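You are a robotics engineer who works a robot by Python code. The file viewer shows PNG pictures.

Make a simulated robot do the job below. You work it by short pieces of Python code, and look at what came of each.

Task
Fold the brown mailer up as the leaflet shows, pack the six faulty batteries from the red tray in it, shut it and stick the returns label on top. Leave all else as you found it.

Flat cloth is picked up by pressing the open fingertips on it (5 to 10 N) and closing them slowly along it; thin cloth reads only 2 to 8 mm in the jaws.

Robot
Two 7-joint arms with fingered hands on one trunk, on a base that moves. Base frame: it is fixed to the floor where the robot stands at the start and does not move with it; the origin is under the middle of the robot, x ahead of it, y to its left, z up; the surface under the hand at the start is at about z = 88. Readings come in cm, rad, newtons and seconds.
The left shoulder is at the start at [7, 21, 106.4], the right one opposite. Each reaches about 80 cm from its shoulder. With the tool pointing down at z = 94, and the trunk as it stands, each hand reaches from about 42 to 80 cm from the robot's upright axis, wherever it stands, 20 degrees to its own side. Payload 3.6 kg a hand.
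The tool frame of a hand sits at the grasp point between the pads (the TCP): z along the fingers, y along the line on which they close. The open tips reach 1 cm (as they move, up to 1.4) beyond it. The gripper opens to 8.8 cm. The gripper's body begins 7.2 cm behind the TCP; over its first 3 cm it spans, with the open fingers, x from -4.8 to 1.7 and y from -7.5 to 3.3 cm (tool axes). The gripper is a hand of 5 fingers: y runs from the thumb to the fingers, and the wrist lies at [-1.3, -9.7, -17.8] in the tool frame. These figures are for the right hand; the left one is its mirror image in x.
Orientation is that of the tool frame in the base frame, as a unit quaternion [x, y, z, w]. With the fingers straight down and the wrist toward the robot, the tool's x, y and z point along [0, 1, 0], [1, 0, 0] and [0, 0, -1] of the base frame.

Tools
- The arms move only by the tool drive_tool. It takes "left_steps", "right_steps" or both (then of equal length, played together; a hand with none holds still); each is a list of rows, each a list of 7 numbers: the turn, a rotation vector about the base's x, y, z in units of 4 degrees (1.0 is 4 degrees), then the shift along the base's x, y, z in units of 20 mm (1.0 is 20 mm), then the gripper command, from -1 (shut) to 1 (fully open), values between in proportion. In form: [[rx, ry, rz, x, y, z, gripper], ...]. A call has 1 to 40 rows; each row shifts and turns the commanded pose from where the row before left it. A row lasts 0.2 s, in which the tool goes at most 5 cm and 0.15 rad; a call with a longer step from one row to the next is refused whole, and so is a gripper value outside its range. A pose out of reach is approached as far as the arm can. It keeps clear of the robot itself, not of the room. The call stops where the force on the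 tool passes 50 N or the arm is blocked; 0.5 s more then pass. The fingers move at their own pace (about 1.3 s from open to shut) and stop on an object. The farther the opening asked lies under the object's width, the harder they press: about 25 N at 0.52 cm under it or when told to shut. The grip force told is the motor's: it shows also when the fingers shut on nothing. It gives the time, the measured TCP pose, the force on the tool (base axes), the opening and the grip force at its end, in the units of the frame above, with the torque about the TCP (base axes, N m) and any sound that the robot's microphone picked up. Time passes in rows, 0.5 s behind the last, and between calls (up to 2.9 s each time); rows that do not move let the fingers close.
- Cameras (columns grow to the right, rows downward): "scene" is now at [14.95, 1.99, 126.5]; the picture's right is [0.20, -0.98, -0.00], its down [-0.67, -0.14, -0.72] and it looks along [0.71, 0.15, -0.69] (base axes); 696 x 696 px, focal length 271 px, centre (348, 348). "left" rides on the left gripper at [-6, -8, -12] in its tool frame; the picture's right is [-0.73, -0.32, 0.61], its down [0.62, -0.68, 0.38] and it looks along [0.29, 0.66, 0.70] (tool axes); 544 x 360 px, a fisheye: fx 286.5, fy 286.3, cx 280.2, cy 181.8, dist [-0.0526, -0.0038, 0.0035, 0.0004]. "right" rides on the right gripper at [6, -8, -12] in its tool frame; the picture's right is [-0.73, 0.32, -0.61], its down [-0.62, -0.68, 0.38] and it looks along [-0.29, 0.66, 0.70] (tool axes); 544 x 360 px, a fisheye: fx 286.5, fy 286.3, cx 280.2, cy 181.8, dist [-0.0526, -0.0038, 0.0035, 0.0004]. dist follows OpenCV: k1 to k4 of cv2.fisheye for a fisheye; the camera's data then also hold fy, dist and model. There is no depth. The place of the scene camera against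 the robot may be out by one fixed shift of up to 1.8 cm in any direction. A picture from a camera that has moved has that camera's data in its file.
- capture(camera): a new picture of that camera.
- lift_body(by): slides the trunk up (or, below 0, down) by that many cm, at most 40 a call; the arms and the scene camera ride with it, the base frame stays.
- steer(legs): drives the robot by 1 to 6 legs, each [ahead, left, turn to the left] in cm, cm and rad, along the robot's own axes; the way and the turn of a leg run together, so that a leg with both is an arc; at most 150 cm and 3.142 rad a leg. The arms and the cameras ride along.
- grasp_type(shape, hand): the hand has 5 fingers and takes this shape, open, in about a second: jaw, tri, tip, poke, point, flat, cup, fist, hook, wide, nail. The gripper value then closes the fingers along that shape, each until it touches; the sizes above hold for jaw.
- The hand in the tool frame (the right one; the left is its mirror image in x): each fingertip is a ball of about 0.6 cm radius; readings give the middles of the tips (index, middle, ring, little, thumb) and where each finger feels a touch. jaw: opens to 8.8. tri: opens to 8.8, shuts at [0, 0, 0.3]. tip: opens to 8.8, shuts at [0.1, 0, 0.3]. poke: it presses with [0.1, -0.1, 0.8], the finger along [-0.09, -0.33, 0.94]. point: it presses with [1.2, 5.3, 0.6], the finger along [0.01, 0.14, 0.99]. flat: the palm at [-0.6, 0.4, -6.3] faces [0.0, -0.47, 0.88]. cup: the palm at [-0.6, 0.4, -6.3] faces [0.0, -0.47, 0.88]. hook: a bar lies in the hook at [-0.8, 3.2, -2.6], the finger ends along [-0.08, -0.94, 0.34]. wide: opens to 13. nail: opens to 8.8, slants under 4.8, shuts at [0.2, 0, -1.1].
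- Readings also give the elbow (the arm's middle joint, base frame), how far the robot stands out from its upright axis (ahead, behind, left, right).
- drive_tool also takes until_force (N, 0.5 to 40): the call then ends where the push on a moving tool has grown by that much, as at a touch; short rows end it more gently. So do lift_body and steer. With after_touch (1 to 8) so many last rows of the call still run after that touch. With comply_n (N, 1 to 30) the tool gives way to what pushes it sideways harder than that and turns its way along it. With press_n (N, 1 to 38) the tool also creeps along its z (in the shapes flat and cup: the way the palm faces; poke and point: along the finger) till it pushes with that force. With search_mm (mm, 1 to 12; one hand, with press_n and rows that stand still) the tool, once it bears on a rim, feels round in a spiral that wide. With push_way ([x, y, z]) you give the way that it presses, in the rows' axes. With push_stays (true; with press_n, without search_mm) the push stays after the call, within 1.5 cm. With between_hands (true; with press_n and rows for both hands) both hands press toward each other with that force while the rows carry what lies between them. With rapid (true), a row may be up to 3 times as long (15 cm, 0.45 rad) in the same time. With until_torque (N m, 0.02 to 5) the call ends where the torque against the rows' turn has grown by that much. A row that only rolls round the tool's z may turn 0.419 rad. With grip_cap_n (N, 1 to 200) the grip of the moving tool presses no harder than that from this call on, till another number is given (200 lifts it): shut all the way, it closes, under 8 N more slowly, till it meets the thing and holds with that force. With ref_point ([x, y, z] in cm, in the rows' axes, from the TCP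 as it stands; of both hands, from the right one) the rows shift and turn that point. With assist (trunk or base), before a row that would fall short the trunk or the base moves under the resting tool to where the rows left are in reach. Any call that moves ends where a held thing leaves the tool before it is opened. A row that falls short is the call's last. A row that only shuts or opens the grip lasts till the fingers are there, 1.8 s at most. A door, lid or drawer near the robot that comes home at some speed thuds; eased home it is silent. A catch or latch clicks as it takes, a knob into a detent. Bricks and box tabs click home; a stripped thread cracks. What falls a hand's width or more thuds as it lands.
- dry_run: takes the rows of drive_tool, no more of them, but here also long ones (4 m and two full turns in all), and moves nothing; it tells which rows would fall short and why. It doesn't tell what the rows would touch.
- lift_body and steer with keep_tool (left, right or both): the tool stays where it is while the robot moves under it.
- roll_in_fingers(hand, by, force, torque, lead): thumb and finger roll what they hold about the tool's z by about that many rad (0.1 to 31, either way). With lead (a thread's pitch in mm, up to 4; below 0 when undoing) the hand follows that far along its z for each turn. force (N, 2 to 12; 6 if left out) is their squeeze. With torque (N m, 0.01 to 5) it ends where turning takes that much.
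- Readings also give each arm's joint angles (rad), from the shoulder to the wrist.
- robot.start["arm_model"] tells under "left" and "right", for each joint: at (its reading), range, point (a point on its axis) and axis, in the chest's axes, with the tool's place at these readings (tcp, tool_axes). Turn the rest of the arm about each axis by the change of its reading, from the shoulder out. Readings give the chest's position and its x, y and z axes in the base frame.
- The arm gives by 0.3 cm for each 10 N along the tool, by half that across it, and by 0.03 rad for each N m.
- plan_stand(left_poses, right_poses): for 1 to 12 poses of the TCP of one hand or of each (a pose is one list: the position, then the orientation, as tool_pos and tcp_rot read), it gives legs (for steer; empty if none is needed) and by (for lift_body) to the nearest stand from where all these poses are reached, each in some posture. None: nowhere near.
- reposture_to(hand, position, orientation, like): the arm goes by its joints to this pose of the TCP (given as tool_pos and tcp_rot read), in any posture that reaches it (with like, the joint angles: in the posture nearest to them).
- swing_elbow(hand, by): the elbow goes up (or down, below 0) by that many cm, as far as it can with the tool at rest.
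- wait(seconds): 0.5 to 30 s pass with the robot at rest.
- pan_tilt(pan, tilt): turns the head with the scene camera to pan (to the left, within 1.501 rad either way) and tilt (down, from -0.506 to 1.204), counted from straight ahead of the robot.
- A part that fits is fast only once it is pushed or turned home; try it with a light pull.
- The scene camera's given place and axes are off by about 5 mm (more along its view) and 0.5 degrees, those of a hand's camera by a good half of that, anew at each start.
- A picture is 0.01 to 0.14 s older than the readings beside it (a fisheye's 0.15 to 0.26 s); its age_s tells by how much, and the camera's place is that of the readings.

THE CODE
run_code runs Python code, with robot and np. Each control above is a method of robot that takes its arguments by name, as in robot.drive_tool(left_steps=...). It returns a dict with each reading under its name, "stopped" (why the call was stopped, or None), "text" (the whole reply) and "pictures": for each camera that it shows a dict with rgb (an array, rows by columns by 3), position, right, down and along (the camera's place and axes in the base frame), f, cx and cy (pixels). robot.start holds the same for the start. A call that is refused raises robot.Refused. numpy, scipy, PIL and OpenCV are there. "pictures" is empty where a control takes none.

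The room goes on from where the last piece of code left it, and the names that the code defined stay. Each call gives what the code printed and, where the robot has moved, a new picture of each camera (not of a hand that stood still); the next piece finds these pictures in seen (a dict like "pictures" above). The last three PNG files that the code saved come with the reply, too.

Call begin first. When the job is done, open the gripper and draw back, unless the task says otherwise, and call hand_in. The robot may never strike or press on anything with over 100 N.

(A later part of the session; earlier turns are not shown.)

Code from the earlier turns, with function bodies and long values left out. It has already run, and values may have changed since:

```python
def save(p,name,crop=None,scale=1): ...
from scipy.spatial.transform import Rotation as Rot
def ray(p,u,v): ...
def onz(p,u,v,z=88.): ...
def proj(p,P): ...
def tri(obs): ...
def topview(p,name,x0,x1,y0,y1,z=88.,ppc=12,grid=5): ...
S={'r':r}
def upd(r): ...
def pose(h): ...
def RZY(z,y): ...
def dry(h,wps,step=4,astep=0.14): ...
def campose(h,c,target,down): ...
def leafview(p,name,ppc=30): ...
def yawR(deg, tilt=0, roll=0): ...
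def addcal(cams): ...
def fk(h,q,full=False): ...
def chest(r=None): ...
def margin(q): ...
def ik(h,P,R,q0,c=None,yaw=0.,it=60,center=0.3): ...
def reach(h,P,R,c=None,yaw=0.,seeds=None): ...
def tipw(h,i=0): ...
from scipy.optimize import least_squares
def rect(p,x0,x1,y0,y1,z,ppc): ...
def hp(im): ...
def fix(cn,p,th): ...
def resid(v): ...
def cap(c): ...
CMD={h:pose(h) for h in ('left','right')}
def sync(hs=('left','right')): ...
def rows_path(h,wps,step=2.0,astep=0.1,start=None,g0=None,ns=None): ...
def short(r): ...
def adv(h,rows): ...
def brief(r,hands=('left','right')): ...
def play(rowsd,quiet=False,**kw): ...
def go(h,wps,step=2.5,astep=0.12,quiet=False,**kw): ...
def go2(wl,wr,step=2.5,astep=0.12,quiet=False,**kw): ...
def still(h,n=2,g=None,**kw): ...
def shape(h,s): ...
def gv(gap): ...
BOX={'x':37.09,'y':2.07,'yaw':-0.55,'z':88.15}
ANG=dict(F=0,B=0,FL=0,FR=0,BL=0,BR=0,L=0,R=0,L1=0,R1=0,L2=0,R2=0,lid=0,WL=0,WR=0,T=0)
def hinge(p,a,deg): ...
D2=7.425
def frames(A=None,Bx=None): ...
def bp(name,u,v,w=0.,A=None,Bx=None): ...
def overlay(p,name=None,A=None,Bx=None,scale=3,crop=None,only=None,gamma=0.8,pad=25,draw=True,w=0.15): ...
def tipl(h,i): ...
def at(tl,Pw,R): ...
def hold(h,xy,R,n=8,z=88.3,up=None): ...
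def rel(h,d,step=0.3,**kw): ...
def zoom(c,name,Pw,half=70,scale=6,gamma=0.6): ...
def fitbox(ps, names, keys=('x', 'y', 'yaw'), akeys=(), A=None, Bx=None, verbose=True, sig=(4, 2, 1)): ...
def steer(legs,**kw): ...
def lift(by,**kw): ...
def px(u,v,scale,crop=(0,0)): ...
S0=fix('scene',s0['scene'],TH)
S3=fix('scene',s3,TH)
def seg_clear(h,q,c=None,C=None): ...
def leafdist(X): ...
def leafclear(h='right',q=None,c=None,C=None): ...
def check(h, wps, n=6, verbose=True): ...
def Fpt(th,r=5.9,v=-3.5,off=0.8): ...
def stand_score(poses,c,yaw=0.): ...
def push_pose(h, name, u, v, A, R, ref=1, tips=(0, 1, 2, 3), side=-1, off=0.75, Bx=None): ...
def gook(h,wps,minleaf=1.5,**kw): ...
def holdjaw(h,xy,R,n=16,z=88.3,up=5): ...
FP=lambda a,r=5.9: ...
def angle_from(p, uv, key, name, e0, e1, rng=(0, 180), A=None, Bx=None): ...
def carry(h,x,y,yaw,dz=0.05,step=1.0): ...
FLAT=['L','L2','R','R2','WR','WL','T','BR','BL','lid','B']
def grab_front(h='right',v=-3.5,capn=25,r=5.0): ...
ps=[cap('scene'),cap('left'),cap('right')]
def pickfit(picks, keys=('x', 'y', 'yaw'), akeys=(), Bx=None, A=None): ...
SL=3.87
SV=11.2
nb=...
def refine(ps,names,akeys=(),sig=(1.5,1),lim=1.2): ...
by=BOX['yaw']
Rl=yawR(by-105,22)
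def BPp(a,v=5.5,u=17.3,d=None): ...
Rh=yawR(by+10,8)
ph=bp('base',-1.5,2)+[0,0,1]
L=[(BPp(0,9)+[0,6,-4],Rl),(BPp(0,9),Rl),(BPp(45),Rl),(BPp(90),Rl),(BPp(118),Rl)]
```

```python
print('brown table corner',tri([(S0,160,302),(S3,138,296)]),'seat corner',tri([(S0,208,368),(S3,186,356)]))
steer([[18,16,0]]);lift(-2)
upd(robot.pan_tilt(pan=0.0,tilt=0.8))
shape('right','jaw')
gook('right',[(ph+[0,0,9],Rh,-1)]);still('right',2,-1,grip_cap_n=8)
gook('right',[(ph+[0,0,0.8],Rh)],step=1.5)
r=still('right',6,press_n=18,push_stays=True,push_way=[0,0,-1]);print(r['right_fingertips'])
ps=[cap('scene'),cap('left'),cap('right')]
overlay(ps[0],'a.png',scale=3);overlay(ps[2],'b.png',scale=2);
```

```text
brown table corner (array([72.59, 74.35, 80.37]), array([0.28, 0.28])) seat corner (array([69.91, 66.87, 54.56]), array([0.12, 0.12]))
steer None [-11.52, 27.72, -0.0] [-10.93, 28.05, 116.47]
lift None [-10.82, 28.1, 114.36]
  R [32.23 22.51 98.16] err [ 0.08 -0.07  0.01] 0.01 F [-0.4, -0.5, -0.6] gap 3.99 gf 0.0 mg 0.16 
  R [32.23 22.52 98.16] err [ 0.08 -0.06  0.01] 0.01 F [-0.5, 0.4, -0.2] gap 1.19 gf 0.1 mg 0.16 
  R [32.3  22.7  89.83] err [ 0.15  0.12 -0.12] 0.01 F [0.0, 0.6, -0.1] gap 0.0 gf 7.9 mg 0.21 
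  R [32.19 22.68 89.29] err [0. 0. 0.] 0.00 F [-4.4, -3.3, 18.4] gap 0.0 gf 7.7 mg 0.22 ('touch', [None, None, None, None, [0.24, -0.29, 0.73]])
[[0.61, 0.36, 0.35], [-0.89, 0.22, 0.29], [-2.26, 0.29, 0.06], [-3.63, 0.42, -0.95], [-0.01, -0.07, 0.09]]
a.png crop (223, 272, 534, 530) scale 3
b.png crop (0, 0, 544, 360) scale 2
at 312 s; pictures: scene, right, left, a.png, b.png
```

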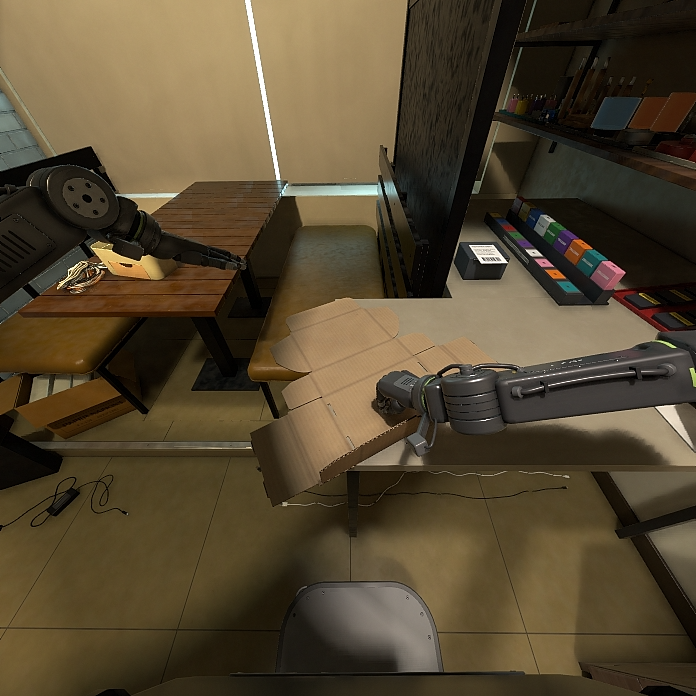

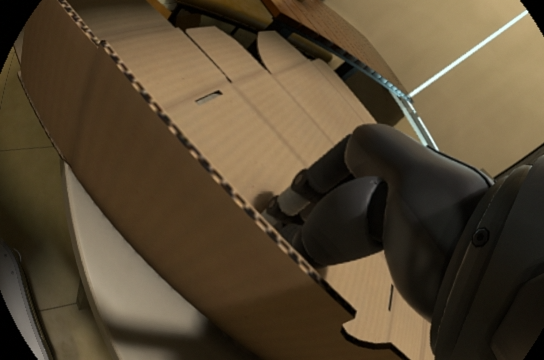

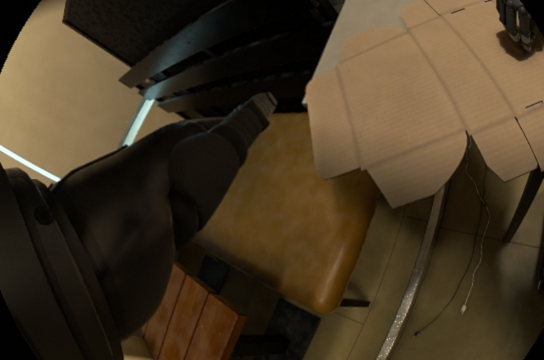

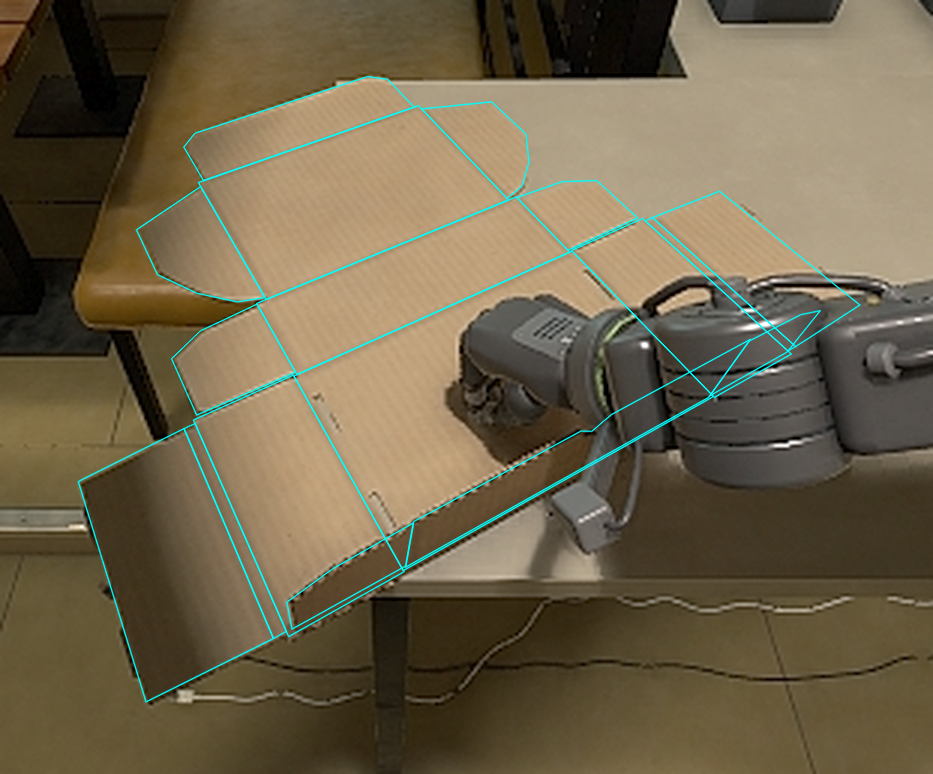

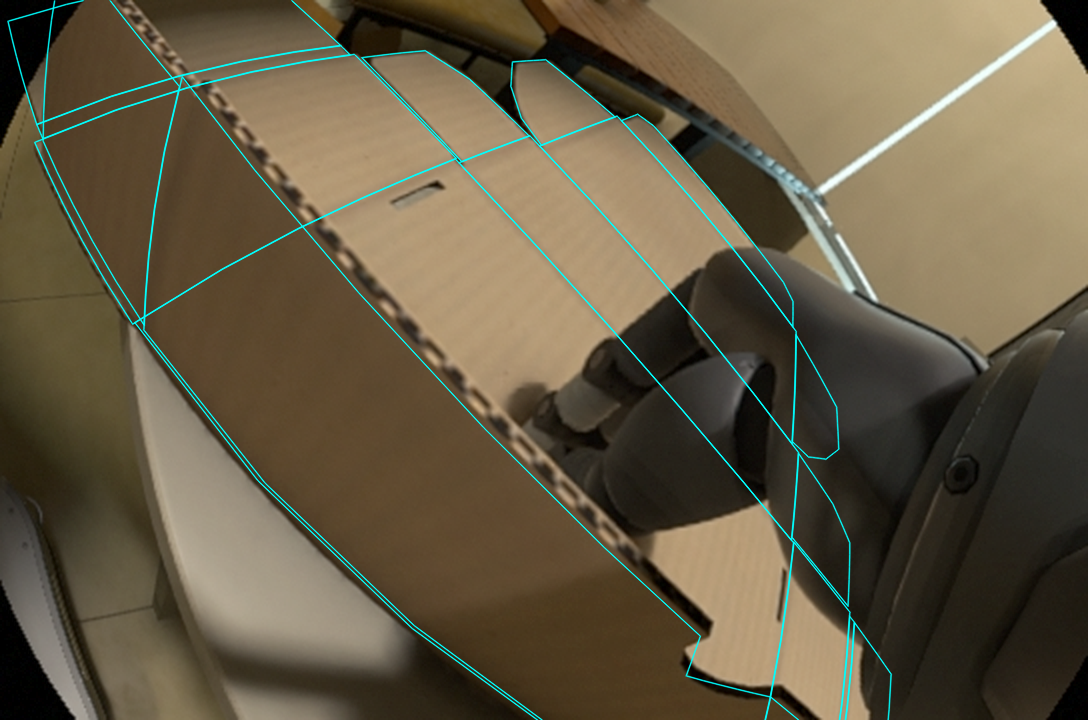

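```python
gook('left',[(BPp(0,21)+[0,0,14],Rl),(BPp(0,21)+[0,0,-3.5],Rl),(BPp(0,9)+[0,0,-3.5],Rl)],step=2)
print([tipw('left',i) for i in range(5)])
for a,v in ((0,9),(10,8.5),(20,7.5),(32,6),(45,5.5)):
    gook('left',[(BPp(a,v),Rl)],step=0.7);print(a,S['r']['right_wrist_force'])
ps=[cap('scene'),cap('left'),cap('right')]
overlay(ps[0],'a.png',scale=3,A={'B':45,'lid':8});overlay(ps[2],'b.png',scale=2,A={'B':45,'lid':8});
```

```text
L [44.93 44.48 78.36] err [ 0.08  0.1  -0.11] 0.00 F [-0.1, 0.6, -0.1] gap 0.0 gf 0.1 mg 0.50 
[array([45.47, 37.74, 82.91]), array([47.51, 37.23, 83.22]), array([49.18, 38.5 , 83.22]), array([50.45, 40.87, 83.7 ]), array([42.29, 40.8 , 83.78])]
  L [44.83 44.59 81.9 ] err [-0.02  0.21 -0.07] 0.00 F [-0.4, 0.0, -1.5] gap 0.0 gf 0.0 mg 0.53 
0 [-3.4, -3.3, 19.1]
  L [45.5  44.22 83.45] err [ 0.21  0.17 -0.13] 0.01 F [0.4, 0.7, -1.3] gap 0.0 gf 0.1 mg 0.53 
10 [-3.2, -3.1, 18.9]
  L [45.87 43.34 85.11] err [ 0.13  0.18 -0.17] 0.01 F [-0.8, 3.1, -3.3] gap 0.0 gf 0.0 mg 0.54 ('touch', [None, None, None, None, [-3.85, 5.11, -4.09]])
20 [-2.4, -4.3, 20.1]
  L [46.17 41.75 87.2 ] err [ 0.17  0.16 -0.26] 0.01 F [0.4, 2.4, -3.8] gap 0.0 gf 0.0 mg 0.55 ('touch', [None, None, None, None, [-4.33, 5.04, -4.06]])
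32 [-1.4, -3.6, 17.8]
  L [45.54 40.93 88.94] err [ 0.03  0.29 -0.33] 0.01 F [-1.2, 4.2, -4.8] gap 0.0 gf 0.1 mg 0.57 ('touch', [None, None, None, None, [-4.3, 5.12, -3.96]])
45 [1.8, -3.6, 18.0]
a.png crop (223, 210, 535, 530) scale 3
b.png crop (0, 0, 544, 360) scale 2
at 324 s; pictures: scene, left, a.png, b.png
```

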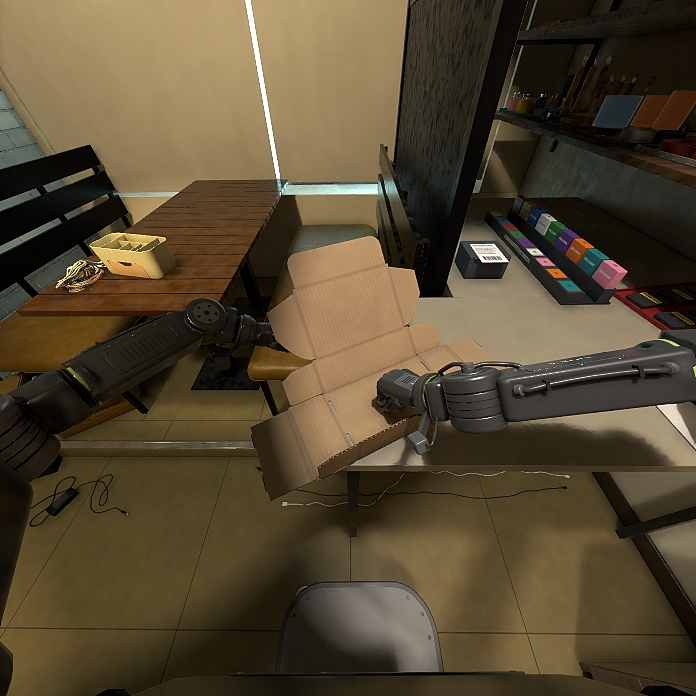

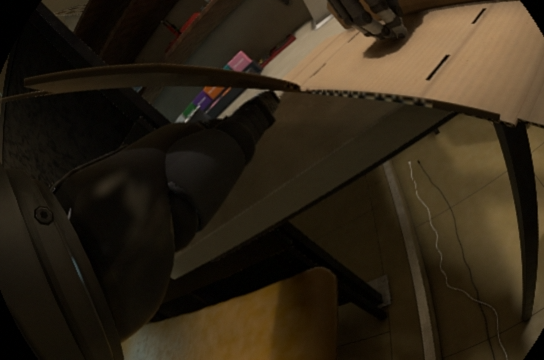

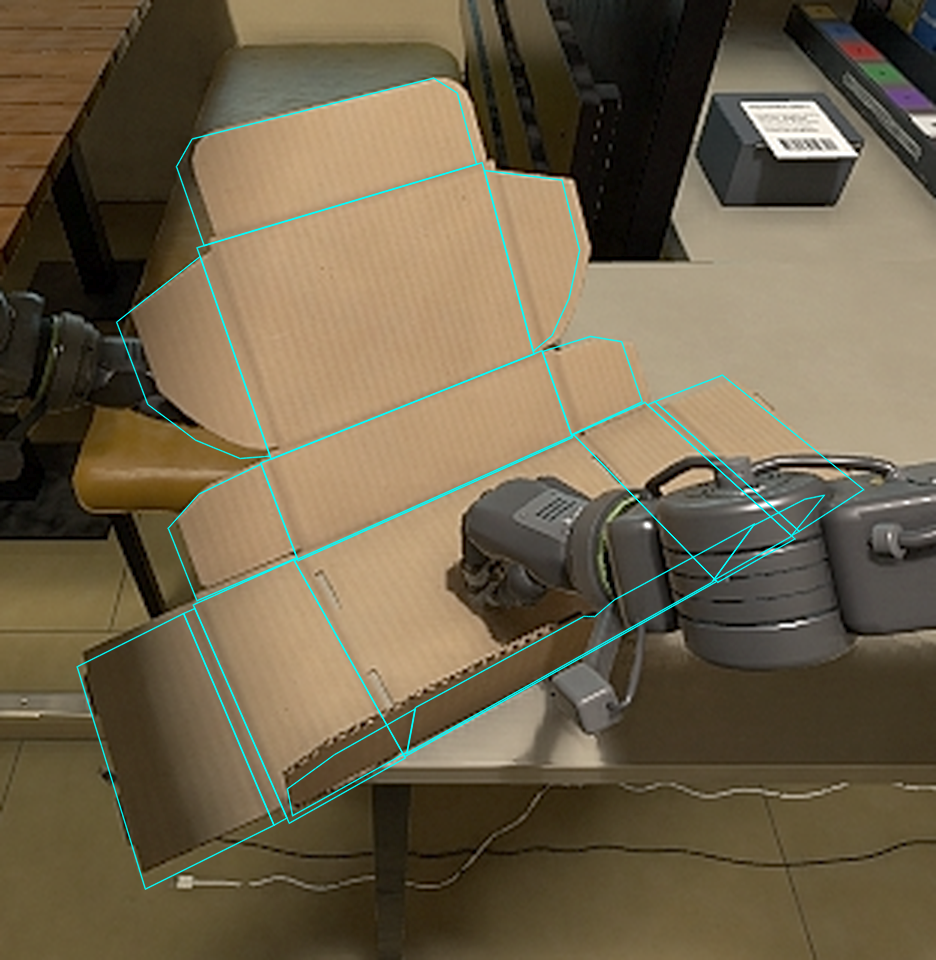

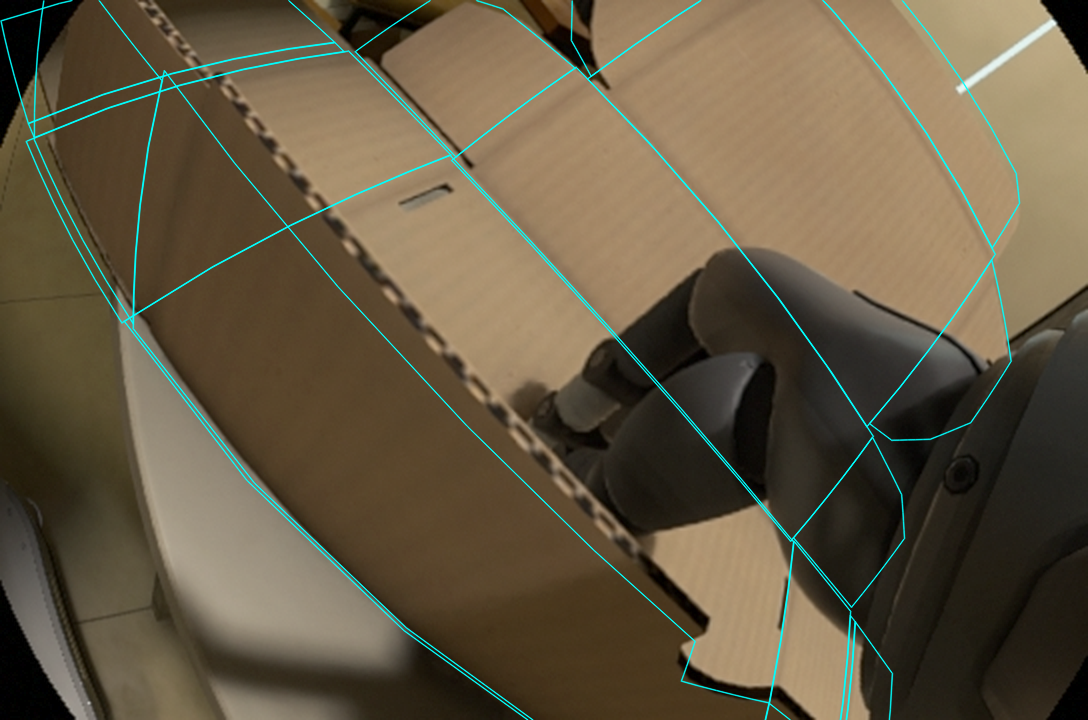

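```python
for a,v in ((55,6.0),(66,6.0),(78,6.0),(90,6.0),(100,6.0)):
    gook('left',[(BPp(a,v),Rl)],step=0.6);print(a,S['r']['right_wrist_force'])
ps=[cap('scene'),cap('left'),cap('right')]
overlay(ps[0],'a.png',scale=2.5,A={'B':100,'lid':8});overlay(ps[1],'b.png',scale=2,A={'B':100,'lid':8});overlay(ps[2],'c.png',scale=2,A={'B':100,'lid':8});
```

```text
L [44.35 40.79 90.55] err [ 0.11  0.27 -0.16] 0.01 F [0.7, 4.4, -4.9] gap 0.0 gf 0.1 mg 0.61 ('touch', [None, None, None, None, [-3.8, 5.32, -4.25]])
55 [2.2, -2.2, 17.3]
  L [42.53 39.79 91.57] err [ 0.12  0.04 -0.1 ] 0.00 F [2.4, 1.4, -1.5] gap 0.0 gf 0.0 mg 0.64 ('touch', [None, None, None, None, [-3.81, 5.3, -4.06]])
66 [2.0, -2.1, 18.3]
  L [40.9  39.06 92.5 ] err [ 0.22  0.24 -0.13] 0.00 F [2.0, 0.3, -1.1] gap 0.0 gf 0.1 mg 0.69 ('touch', [None, None, None, None, [-4.24, 5.13, -4.02]])
78 [2.4, -3.0, 17.8]
  L [39.38 38.16 93.2 ] err [ 0.18  0.14 -0.01] 0.00 F [0.9, 1.9, -0.4] gap 0.0 gf 0.0 mg 0.73 ('touch', [None, None, None, None, [-4.02, 5.27, -3.96]])
90 [2.7, -2.5, 18.5]
  L [37.28 37.2  93.19] err [ 0.05  0.23 -0.05] 0.00 F [1.0, 1.2, -0.6] gap 0.0 gf 0.0 mg 0.64 ('touch', [None, None, None, None, [-3.8, 4.87, -3.54]])
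100 [1.6, -2.3, 18.5]
a.png crop (223, 243, 534, 531) scale 2.5
b.png crop (0, 0, 544, 360) scale 2
c.png crop (0, 0, 544, 360) scale 2
at 331 s; pictures: scene, left, a.png, b.png, c.png
```

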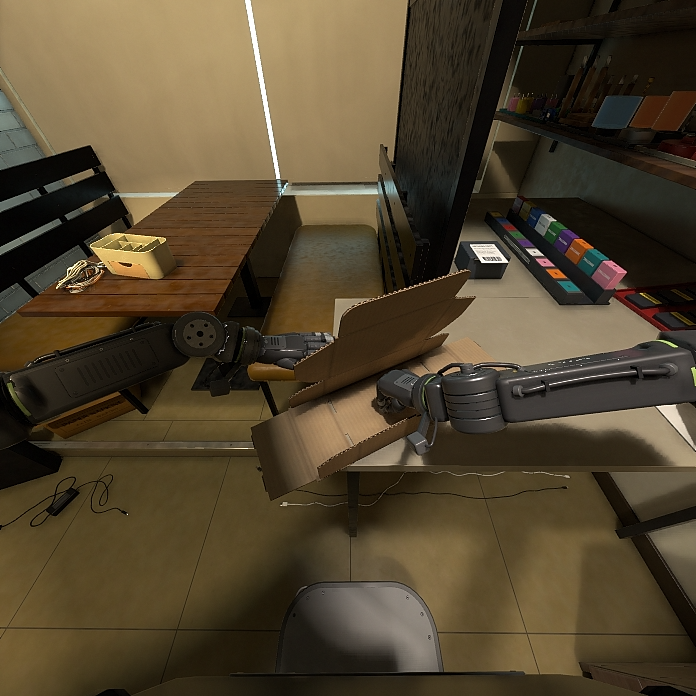

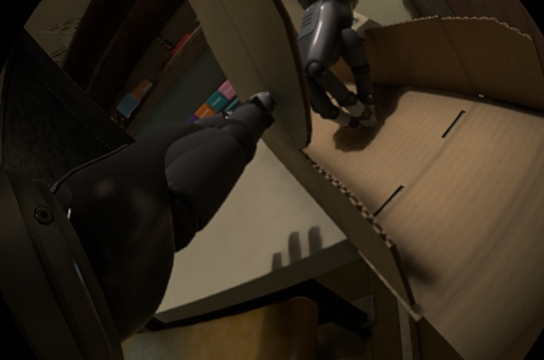

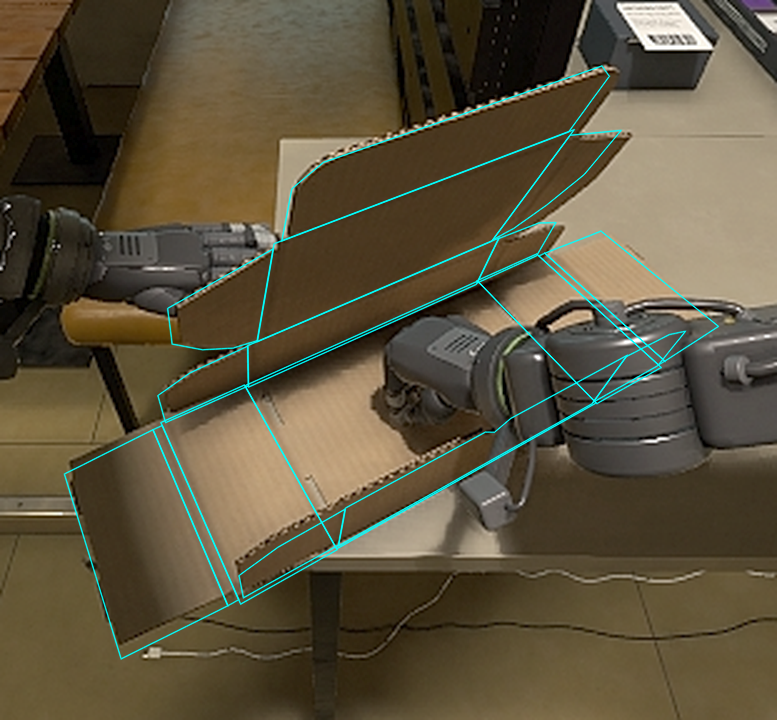

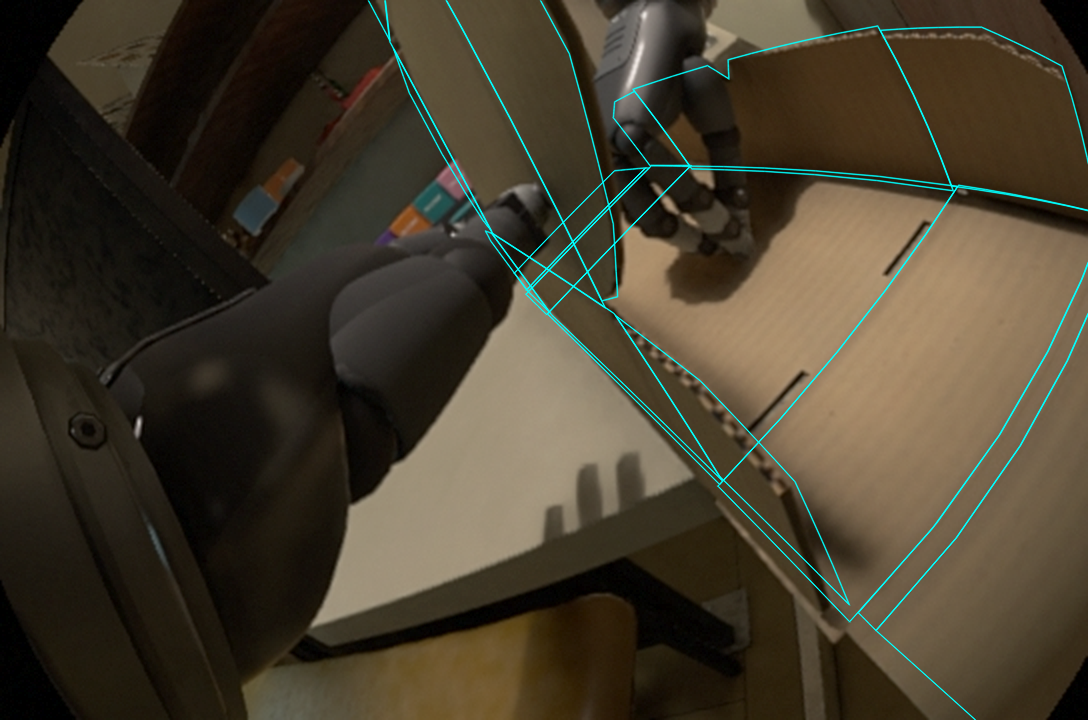

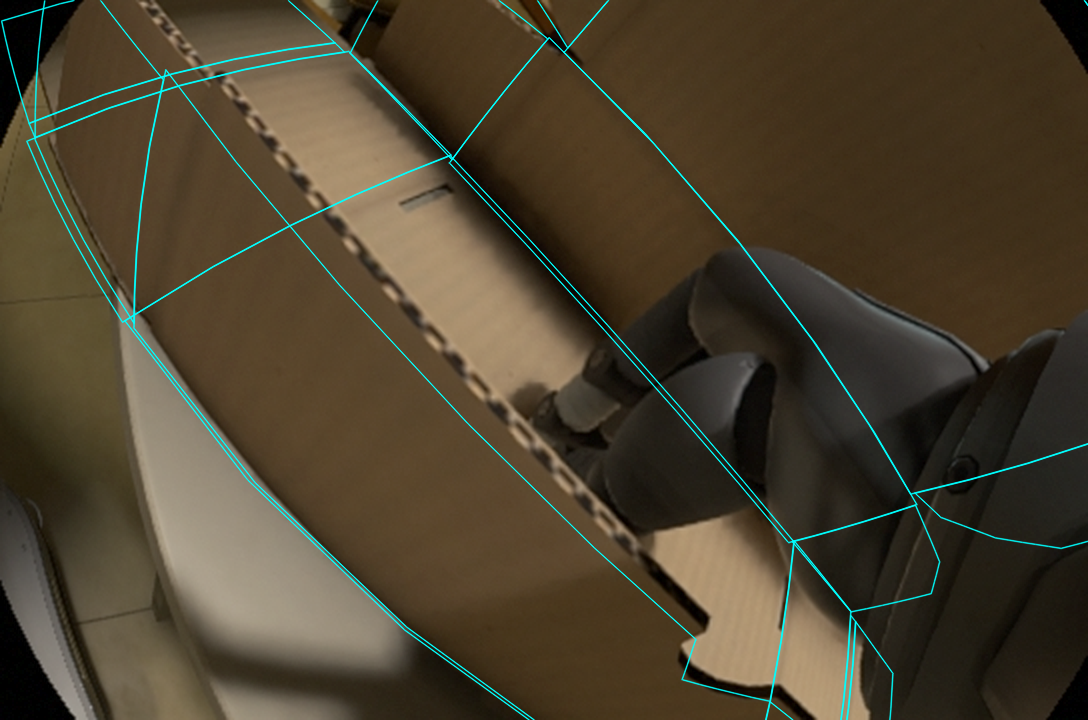

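```python
BOX.update(x=34.55,y=21.2,yaw=27.2)
for a in (106,112,117,121):
    r=gook('left',[(BPp(a,6.0,u=16.8),Rl)],step=0.5);print(a,S['r']['right_wrist_force'])
    if np.linalg.norm(r['left_wrist_force'])>7: break
still('left',3)
ps=[cap('scene'),cap('left')]
overlay(ps[1],'b.png',scale=2,A={'B':a,'lid':8})
gook('left',[(BPp(a,6.0,u=16.8,d=0),Rl) for a in (110,98,85,72,62)],step=0.8)
ps=[cap('scene'),cap('left')]
overlay(ps[0],'a.png',scale=2.5,A={'B':86,'lid':0});overlay(ps[1],'c.png',scale=2,A={'B':86,'lid':0});
```

```text
L [36.75 36.56 92.65] err [ 0.06  0.4  -0.01] 0.01 F [-2.1, 5.7, 2.4] gap 0.0 gf 0.1 mg 0.63 ('touch', [None, None, None, None, [-4.01, 4.86, -3.5]])
106 [3.5, -3.5, 16.3]
  L [35.75 36.09 92.41] err [-0.07  0.37 -0.08] 0.01 F [-0.8, 6.2, 1.1] gap 0.0 gf 0.0 mg 0.59 ('touch', [None, None, None, None, [-4.15, 4.7, -3.26]])
112 [2.7, -3.7, 17.7]
  L [34.97 35.96 92.19] err [-0.19  0.58 -0.12] 0.01 F [-0.6, 8.1, -2.0] gap 0.0 gf 0.0 mg 0.56 ('touch', [None, None, None, None, [-3.98, 4.88, -3.27]])
117 [2.5, -5.2, 17.8]
  L [35.17 35.86 92.21] err [ 0.01  0.48 -0.1 ] 0.01 F [0.5, 6.4, -2.7] gap 0.0 gf 0.1 mg 0.56 ('touch', [None, None, None, None, [-4.17, 4.79, -3.47]])
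b.png crop (0, 0, 544, 360) scale 2
  L [43.66 39.88 90.19] err [ 0.1   0.19 -0.06] 0.00 F [0.6, -0.6, -0.7] gap 0.0 gf 0.1 mg 0.63 
a.png crop (225, 209, 537, 527) scale 2.5
c.png crop (0, 0, 544, 360) scale 2
at 339 s; pictures: scene, left, b.png, a.png, c.png
```

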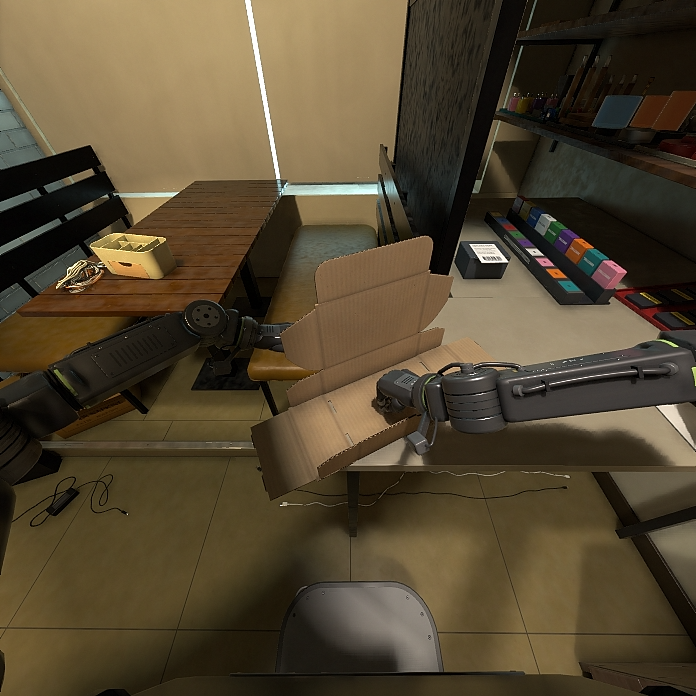

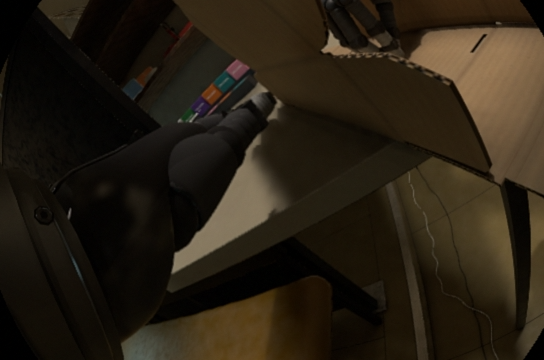

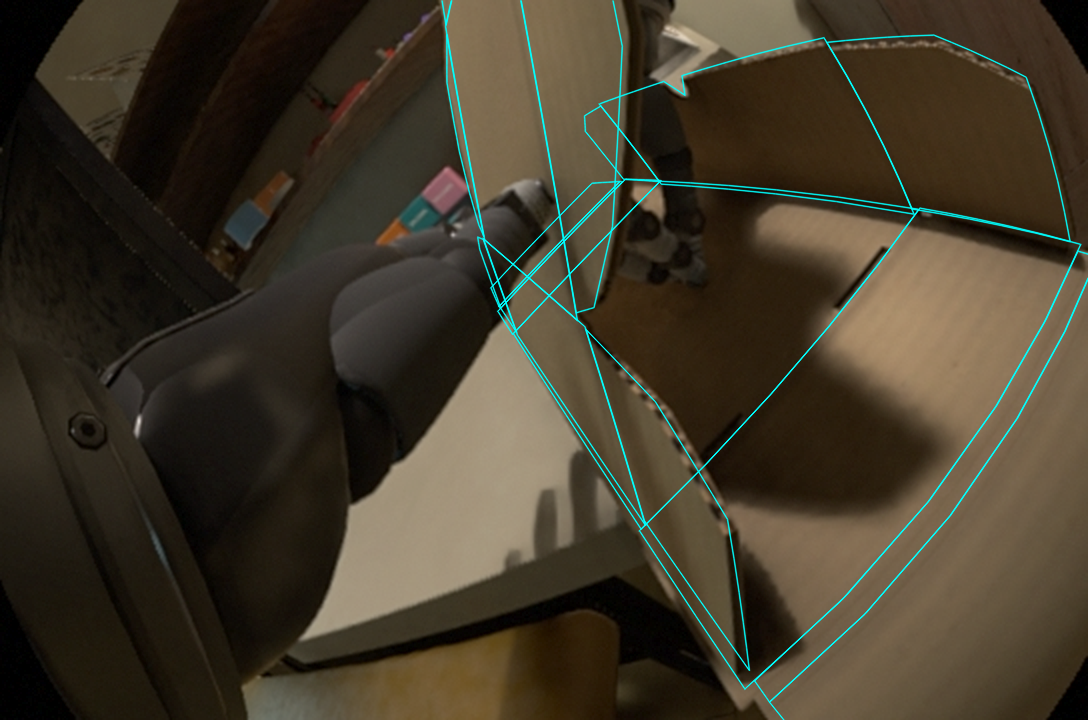

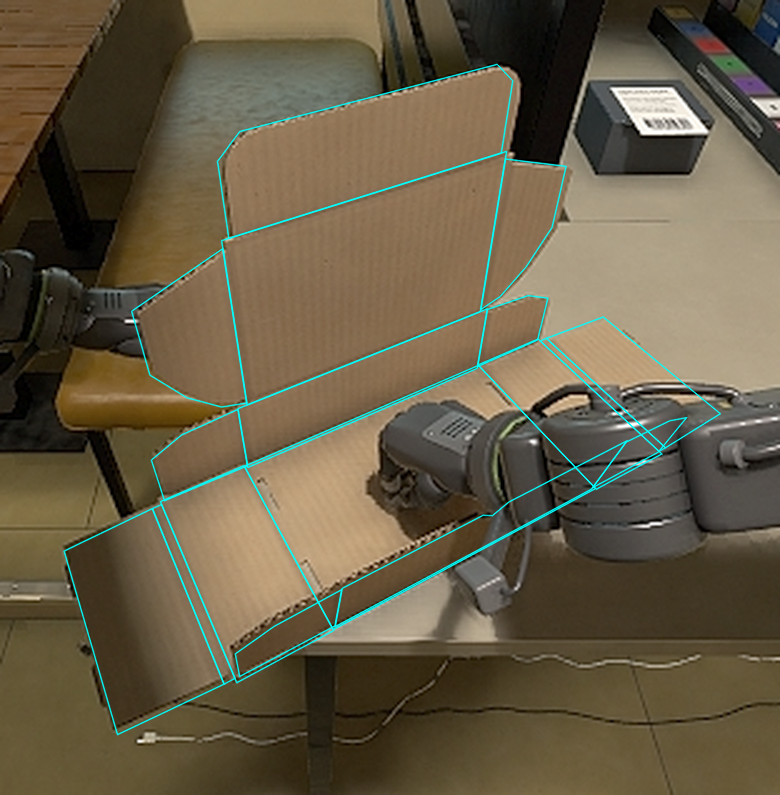

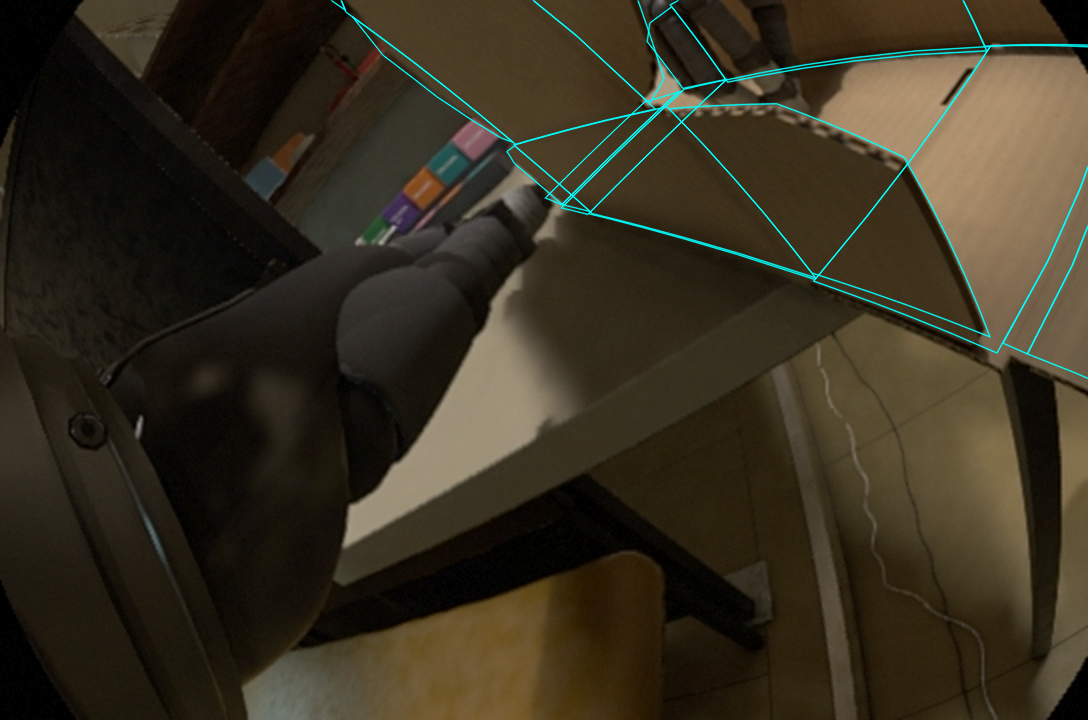

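```python
ANG.update(B=85.5,lid=0,F=87)
def bdir(u,v,w=0): return Rot.from_euler('z',BOX['yaw'],degrees=True).apply([u,v,w])
gook('left',[(CMD['left'][0]+bdir(0,14,2),None)],step=2)
shape('left','point');still('left',2,quiet=True);print(S['r']['left_fingertips'])
ps=[cap('scene'),cap('left'),cap('right')]
refine(ps,['L','L2','R2','WR','WL','T','BR','BL','lid','B'],akeys=('B',))
def ear_pose(h,name,a,yrel,tilt=25,hh=4.3,r=5.6,off=0.75):
    s=1 if name[1]=='L' else -1;e=1 if name[0]=='B' else -1
    R=yawR(BOX['yaw']+yrel,tilt)
    return (push_pose(h,name,e*(D2+hh),s*(11.52+r),{name:a},R,ref=0,tips=(0,),off=off),R)
arcBL=[ear_pose('left','BL',a,np.interp(a,[0,45,90,130],[-100,-90,-65,-50])) for a in (-15,0,20,40,60,80,100,115,130)]
w=[(arcBL[0][0]+bdir(0,5,0),arcBL[0][1]),arcBL[0]]
check('left',w+arcBL[1:])
gook('left',w,step=1.5)
overlay(cap('left'),'b.png',scale=2);
```

```text
L [37.22 52.32 92.17] err [ 0.06  0.17 -0.08] 0.00 F [-0.1, -0.9, -0.1] gap 0.0 gf 0.1 mg 0.46 
[[-1.15, 5.36, 0.03], [0.85, -0.5, -4.77], [2.04, -0.78, -5.22], [3.09, -0.8, -5.68], [-1.49, 2.56, -2.27]]
fit {'x': 34.85, 'y': 21.2, 'yaw': 26.84} {'B': 87.2} 2.026
left margin,leaf,err [(0.42, 77.6, 0.0), (0.45, 73.3, 0.0), (0.57, 72.9, 0.0), (0.45, 71.7, 0.0), (0.33, 70.0, 0.0), (0.16, 67.7, 0.0), (0.03, 65.0, 0.0), (0.0, 62.8, 1.9), (0.0, 60.9, 1.9), (0.0, 59.0, 1.1)] elbow [10.02 68.62 95.62]
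  L [35.68 45.82 90.09] err [-0.05  0.27 -0.01] 0.01 F [0.0, 0.0, -0.5] gap 0.0 gf 0.1 mg 0.52 
b.png crop (0, 0, 544, 360) scale 2
at 345 s; pictures: scene, left, b.png
```

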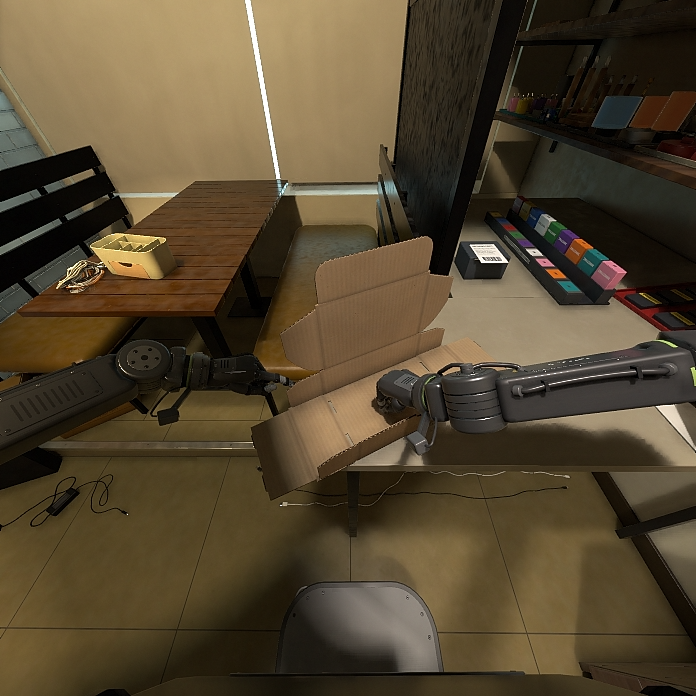

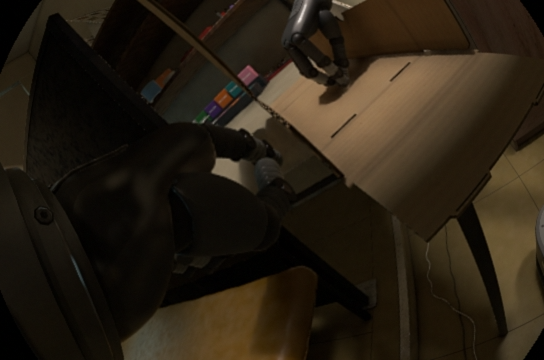

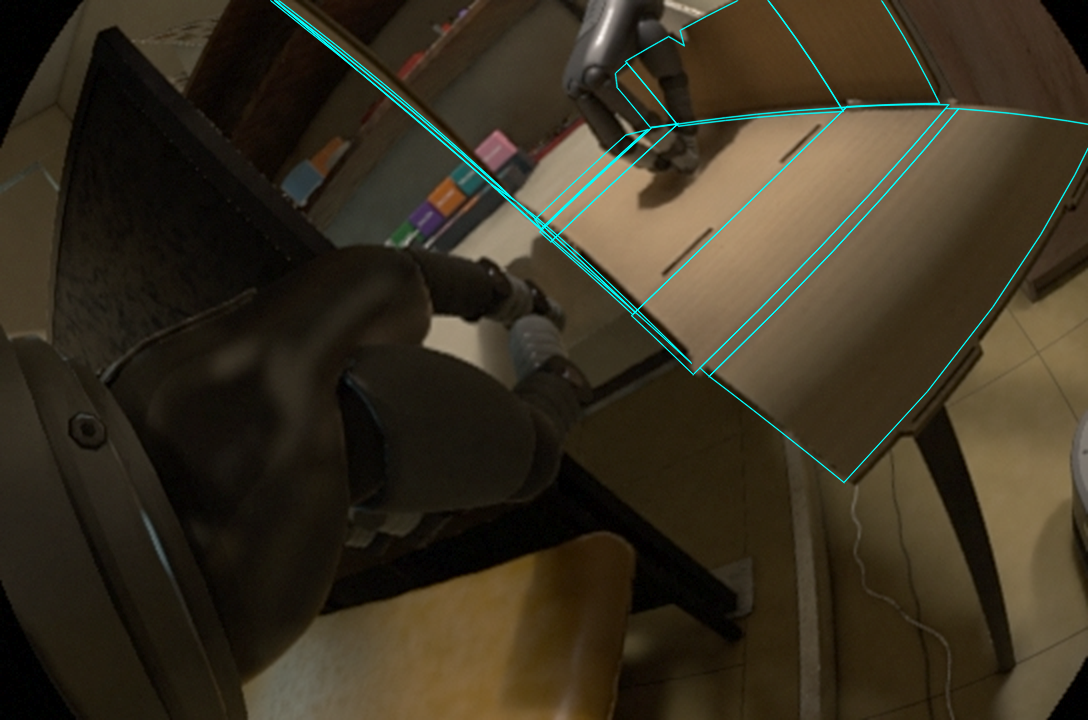

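```python
def mk(h,name,yr,tilt,angs=(0,20,40,60,80,100,115,130),**kw):
    return [ear_pose(h,name,a,np.interp(a,[0,45,90,130],yr),np.interp(a,[0,130],tilt),**kw) for a in angs]
arcBL=mk('left','BL',[-100,-90,-72,-60],[25,18])
arcFL=mk('left','FL',[-60,-70,-85,-90],[15,15],angs=(-20,0,40,80,130))
for c in [(-11,28,114),(-19,28,114),(-19,24,114),(-19,24,120),(-24,24,116)]:
    print(c,stand_score({'left':arcBL,'right':[CMD['right']]},c),stand_score({'left':arcFL},c))
```

```text
(-11, 28, 114) [0.02, 0.22, 17] [-1.61]
(-19, 28, 114) [0.3, 0.52, 22] [-0.53]
(-19, 24, 114) [0.29, 0.56, 20] [-0.62]
(-19, 24, 120) [0.38, 0.64, 21] [-0.25]
(-24, 24, 116) [0.41, 0.74, 24] [-0.07]
at 345 s; pictures: none, as the robot has not moved
```

```python
rel('right',[0,0,1.5],step=1,quiet=True)
steer([[-15,-3,0]],keep_tool='both');brief(S['r'])
arcFL=mk('left','FL',[-85,-85,-90,-95],[10,10],angs=(-20,0,20,40,60,80,100,115,130))
print(stand_score({'left':arcFL},chest()[0]))
gook('right',[(bp('base',-1,0)+[0,0,1.8],Rh)],step=1.5,quiet=True)
still('right',6,press_n=12,push_stays=True,push_way=[0,0,-1])
gook('left',arcBL[:5],step=0.8)
overlay(cap('left'),'a.png',scale=2,A={'BL':80})
gook('left',arcBL[5:],step=0.8);still('left',2)
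overlay(cap('left'),'b.png',scale=2,A={'BL':130})
gook('left',[arcBL[6],arcBL[5],arcBL[4],arcBL[3]],step=1.2)
overlay(cap('left'),'c.png',scale=2,A={'BL':95});
```

```text
steer None [-26.33, 25.16, -0.003] [-25.87, 25.17, 114.98]
  L [35.77 45.89 89.99] err [0. 0. 0.] 0.00 F [0.0, -0.2, 0.2] gap 0.0 gf 0.1 mg 0.35 
  R [32.2  22.78 89.96] err [0. 0. 0.] 0.00 F [0.3, 0.9, 0.8] gap 0.0 gf 7.5 mg 0.50 
[0.26]
  R [33.87 20.62 89.34] err [0. 0. 0.] 0.00 F [-0.4, -0.7, 12.6] gap 0.0 gf 8.0 mg 0.47 ('touch', [None, [-0.57, -0.01, 0.55], None, None, [0.16, -0.12, 0.5]])
  L [28.53 38.48 90.97] err [ 0.06 -0.1   0.13] 0.00 F [-0.5, 0.8, -1.4] gap 0.0 gf 0.2 mg 0.64 ('touch', [[-1.42, 5.58, 0.5], None, None, None, None])
a.png crop (0, 0, 544, 360) scale 2
  L [30.01 33.76 91.09] err [ 0.08 -0.07  0.04] 0.01 F [-1.1, 0.1, 0.9] gap 8.07 gf 0.1 mg 0.57 ('touch', [[-0.82, 5.83, 0.47], None, None, None, None])
  L [29.82 33.58 90.97] err [-0.11 -0.25 -0.08] 0.01 F [-0.6, 0.4, 0.9] gap 0.0 gf 0.1 mg 0.57 ('touch', [[-0.88, 5.8, 0.38], None, None, None, None])
b.png crop (0, 0, 544, 360) scale 2
  L [29.05 40.63 90.63] err [-0.13 -0.17 -0.07] 0.00 F [-1.0, -0.2, 0.4] gap 8.08 gf 0.0 mg 0.77 
c.png crop (0, 0, 544, 360) scale 2
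at 362 s; pictures: scene, right, left, a.png, b.png, c.png
```

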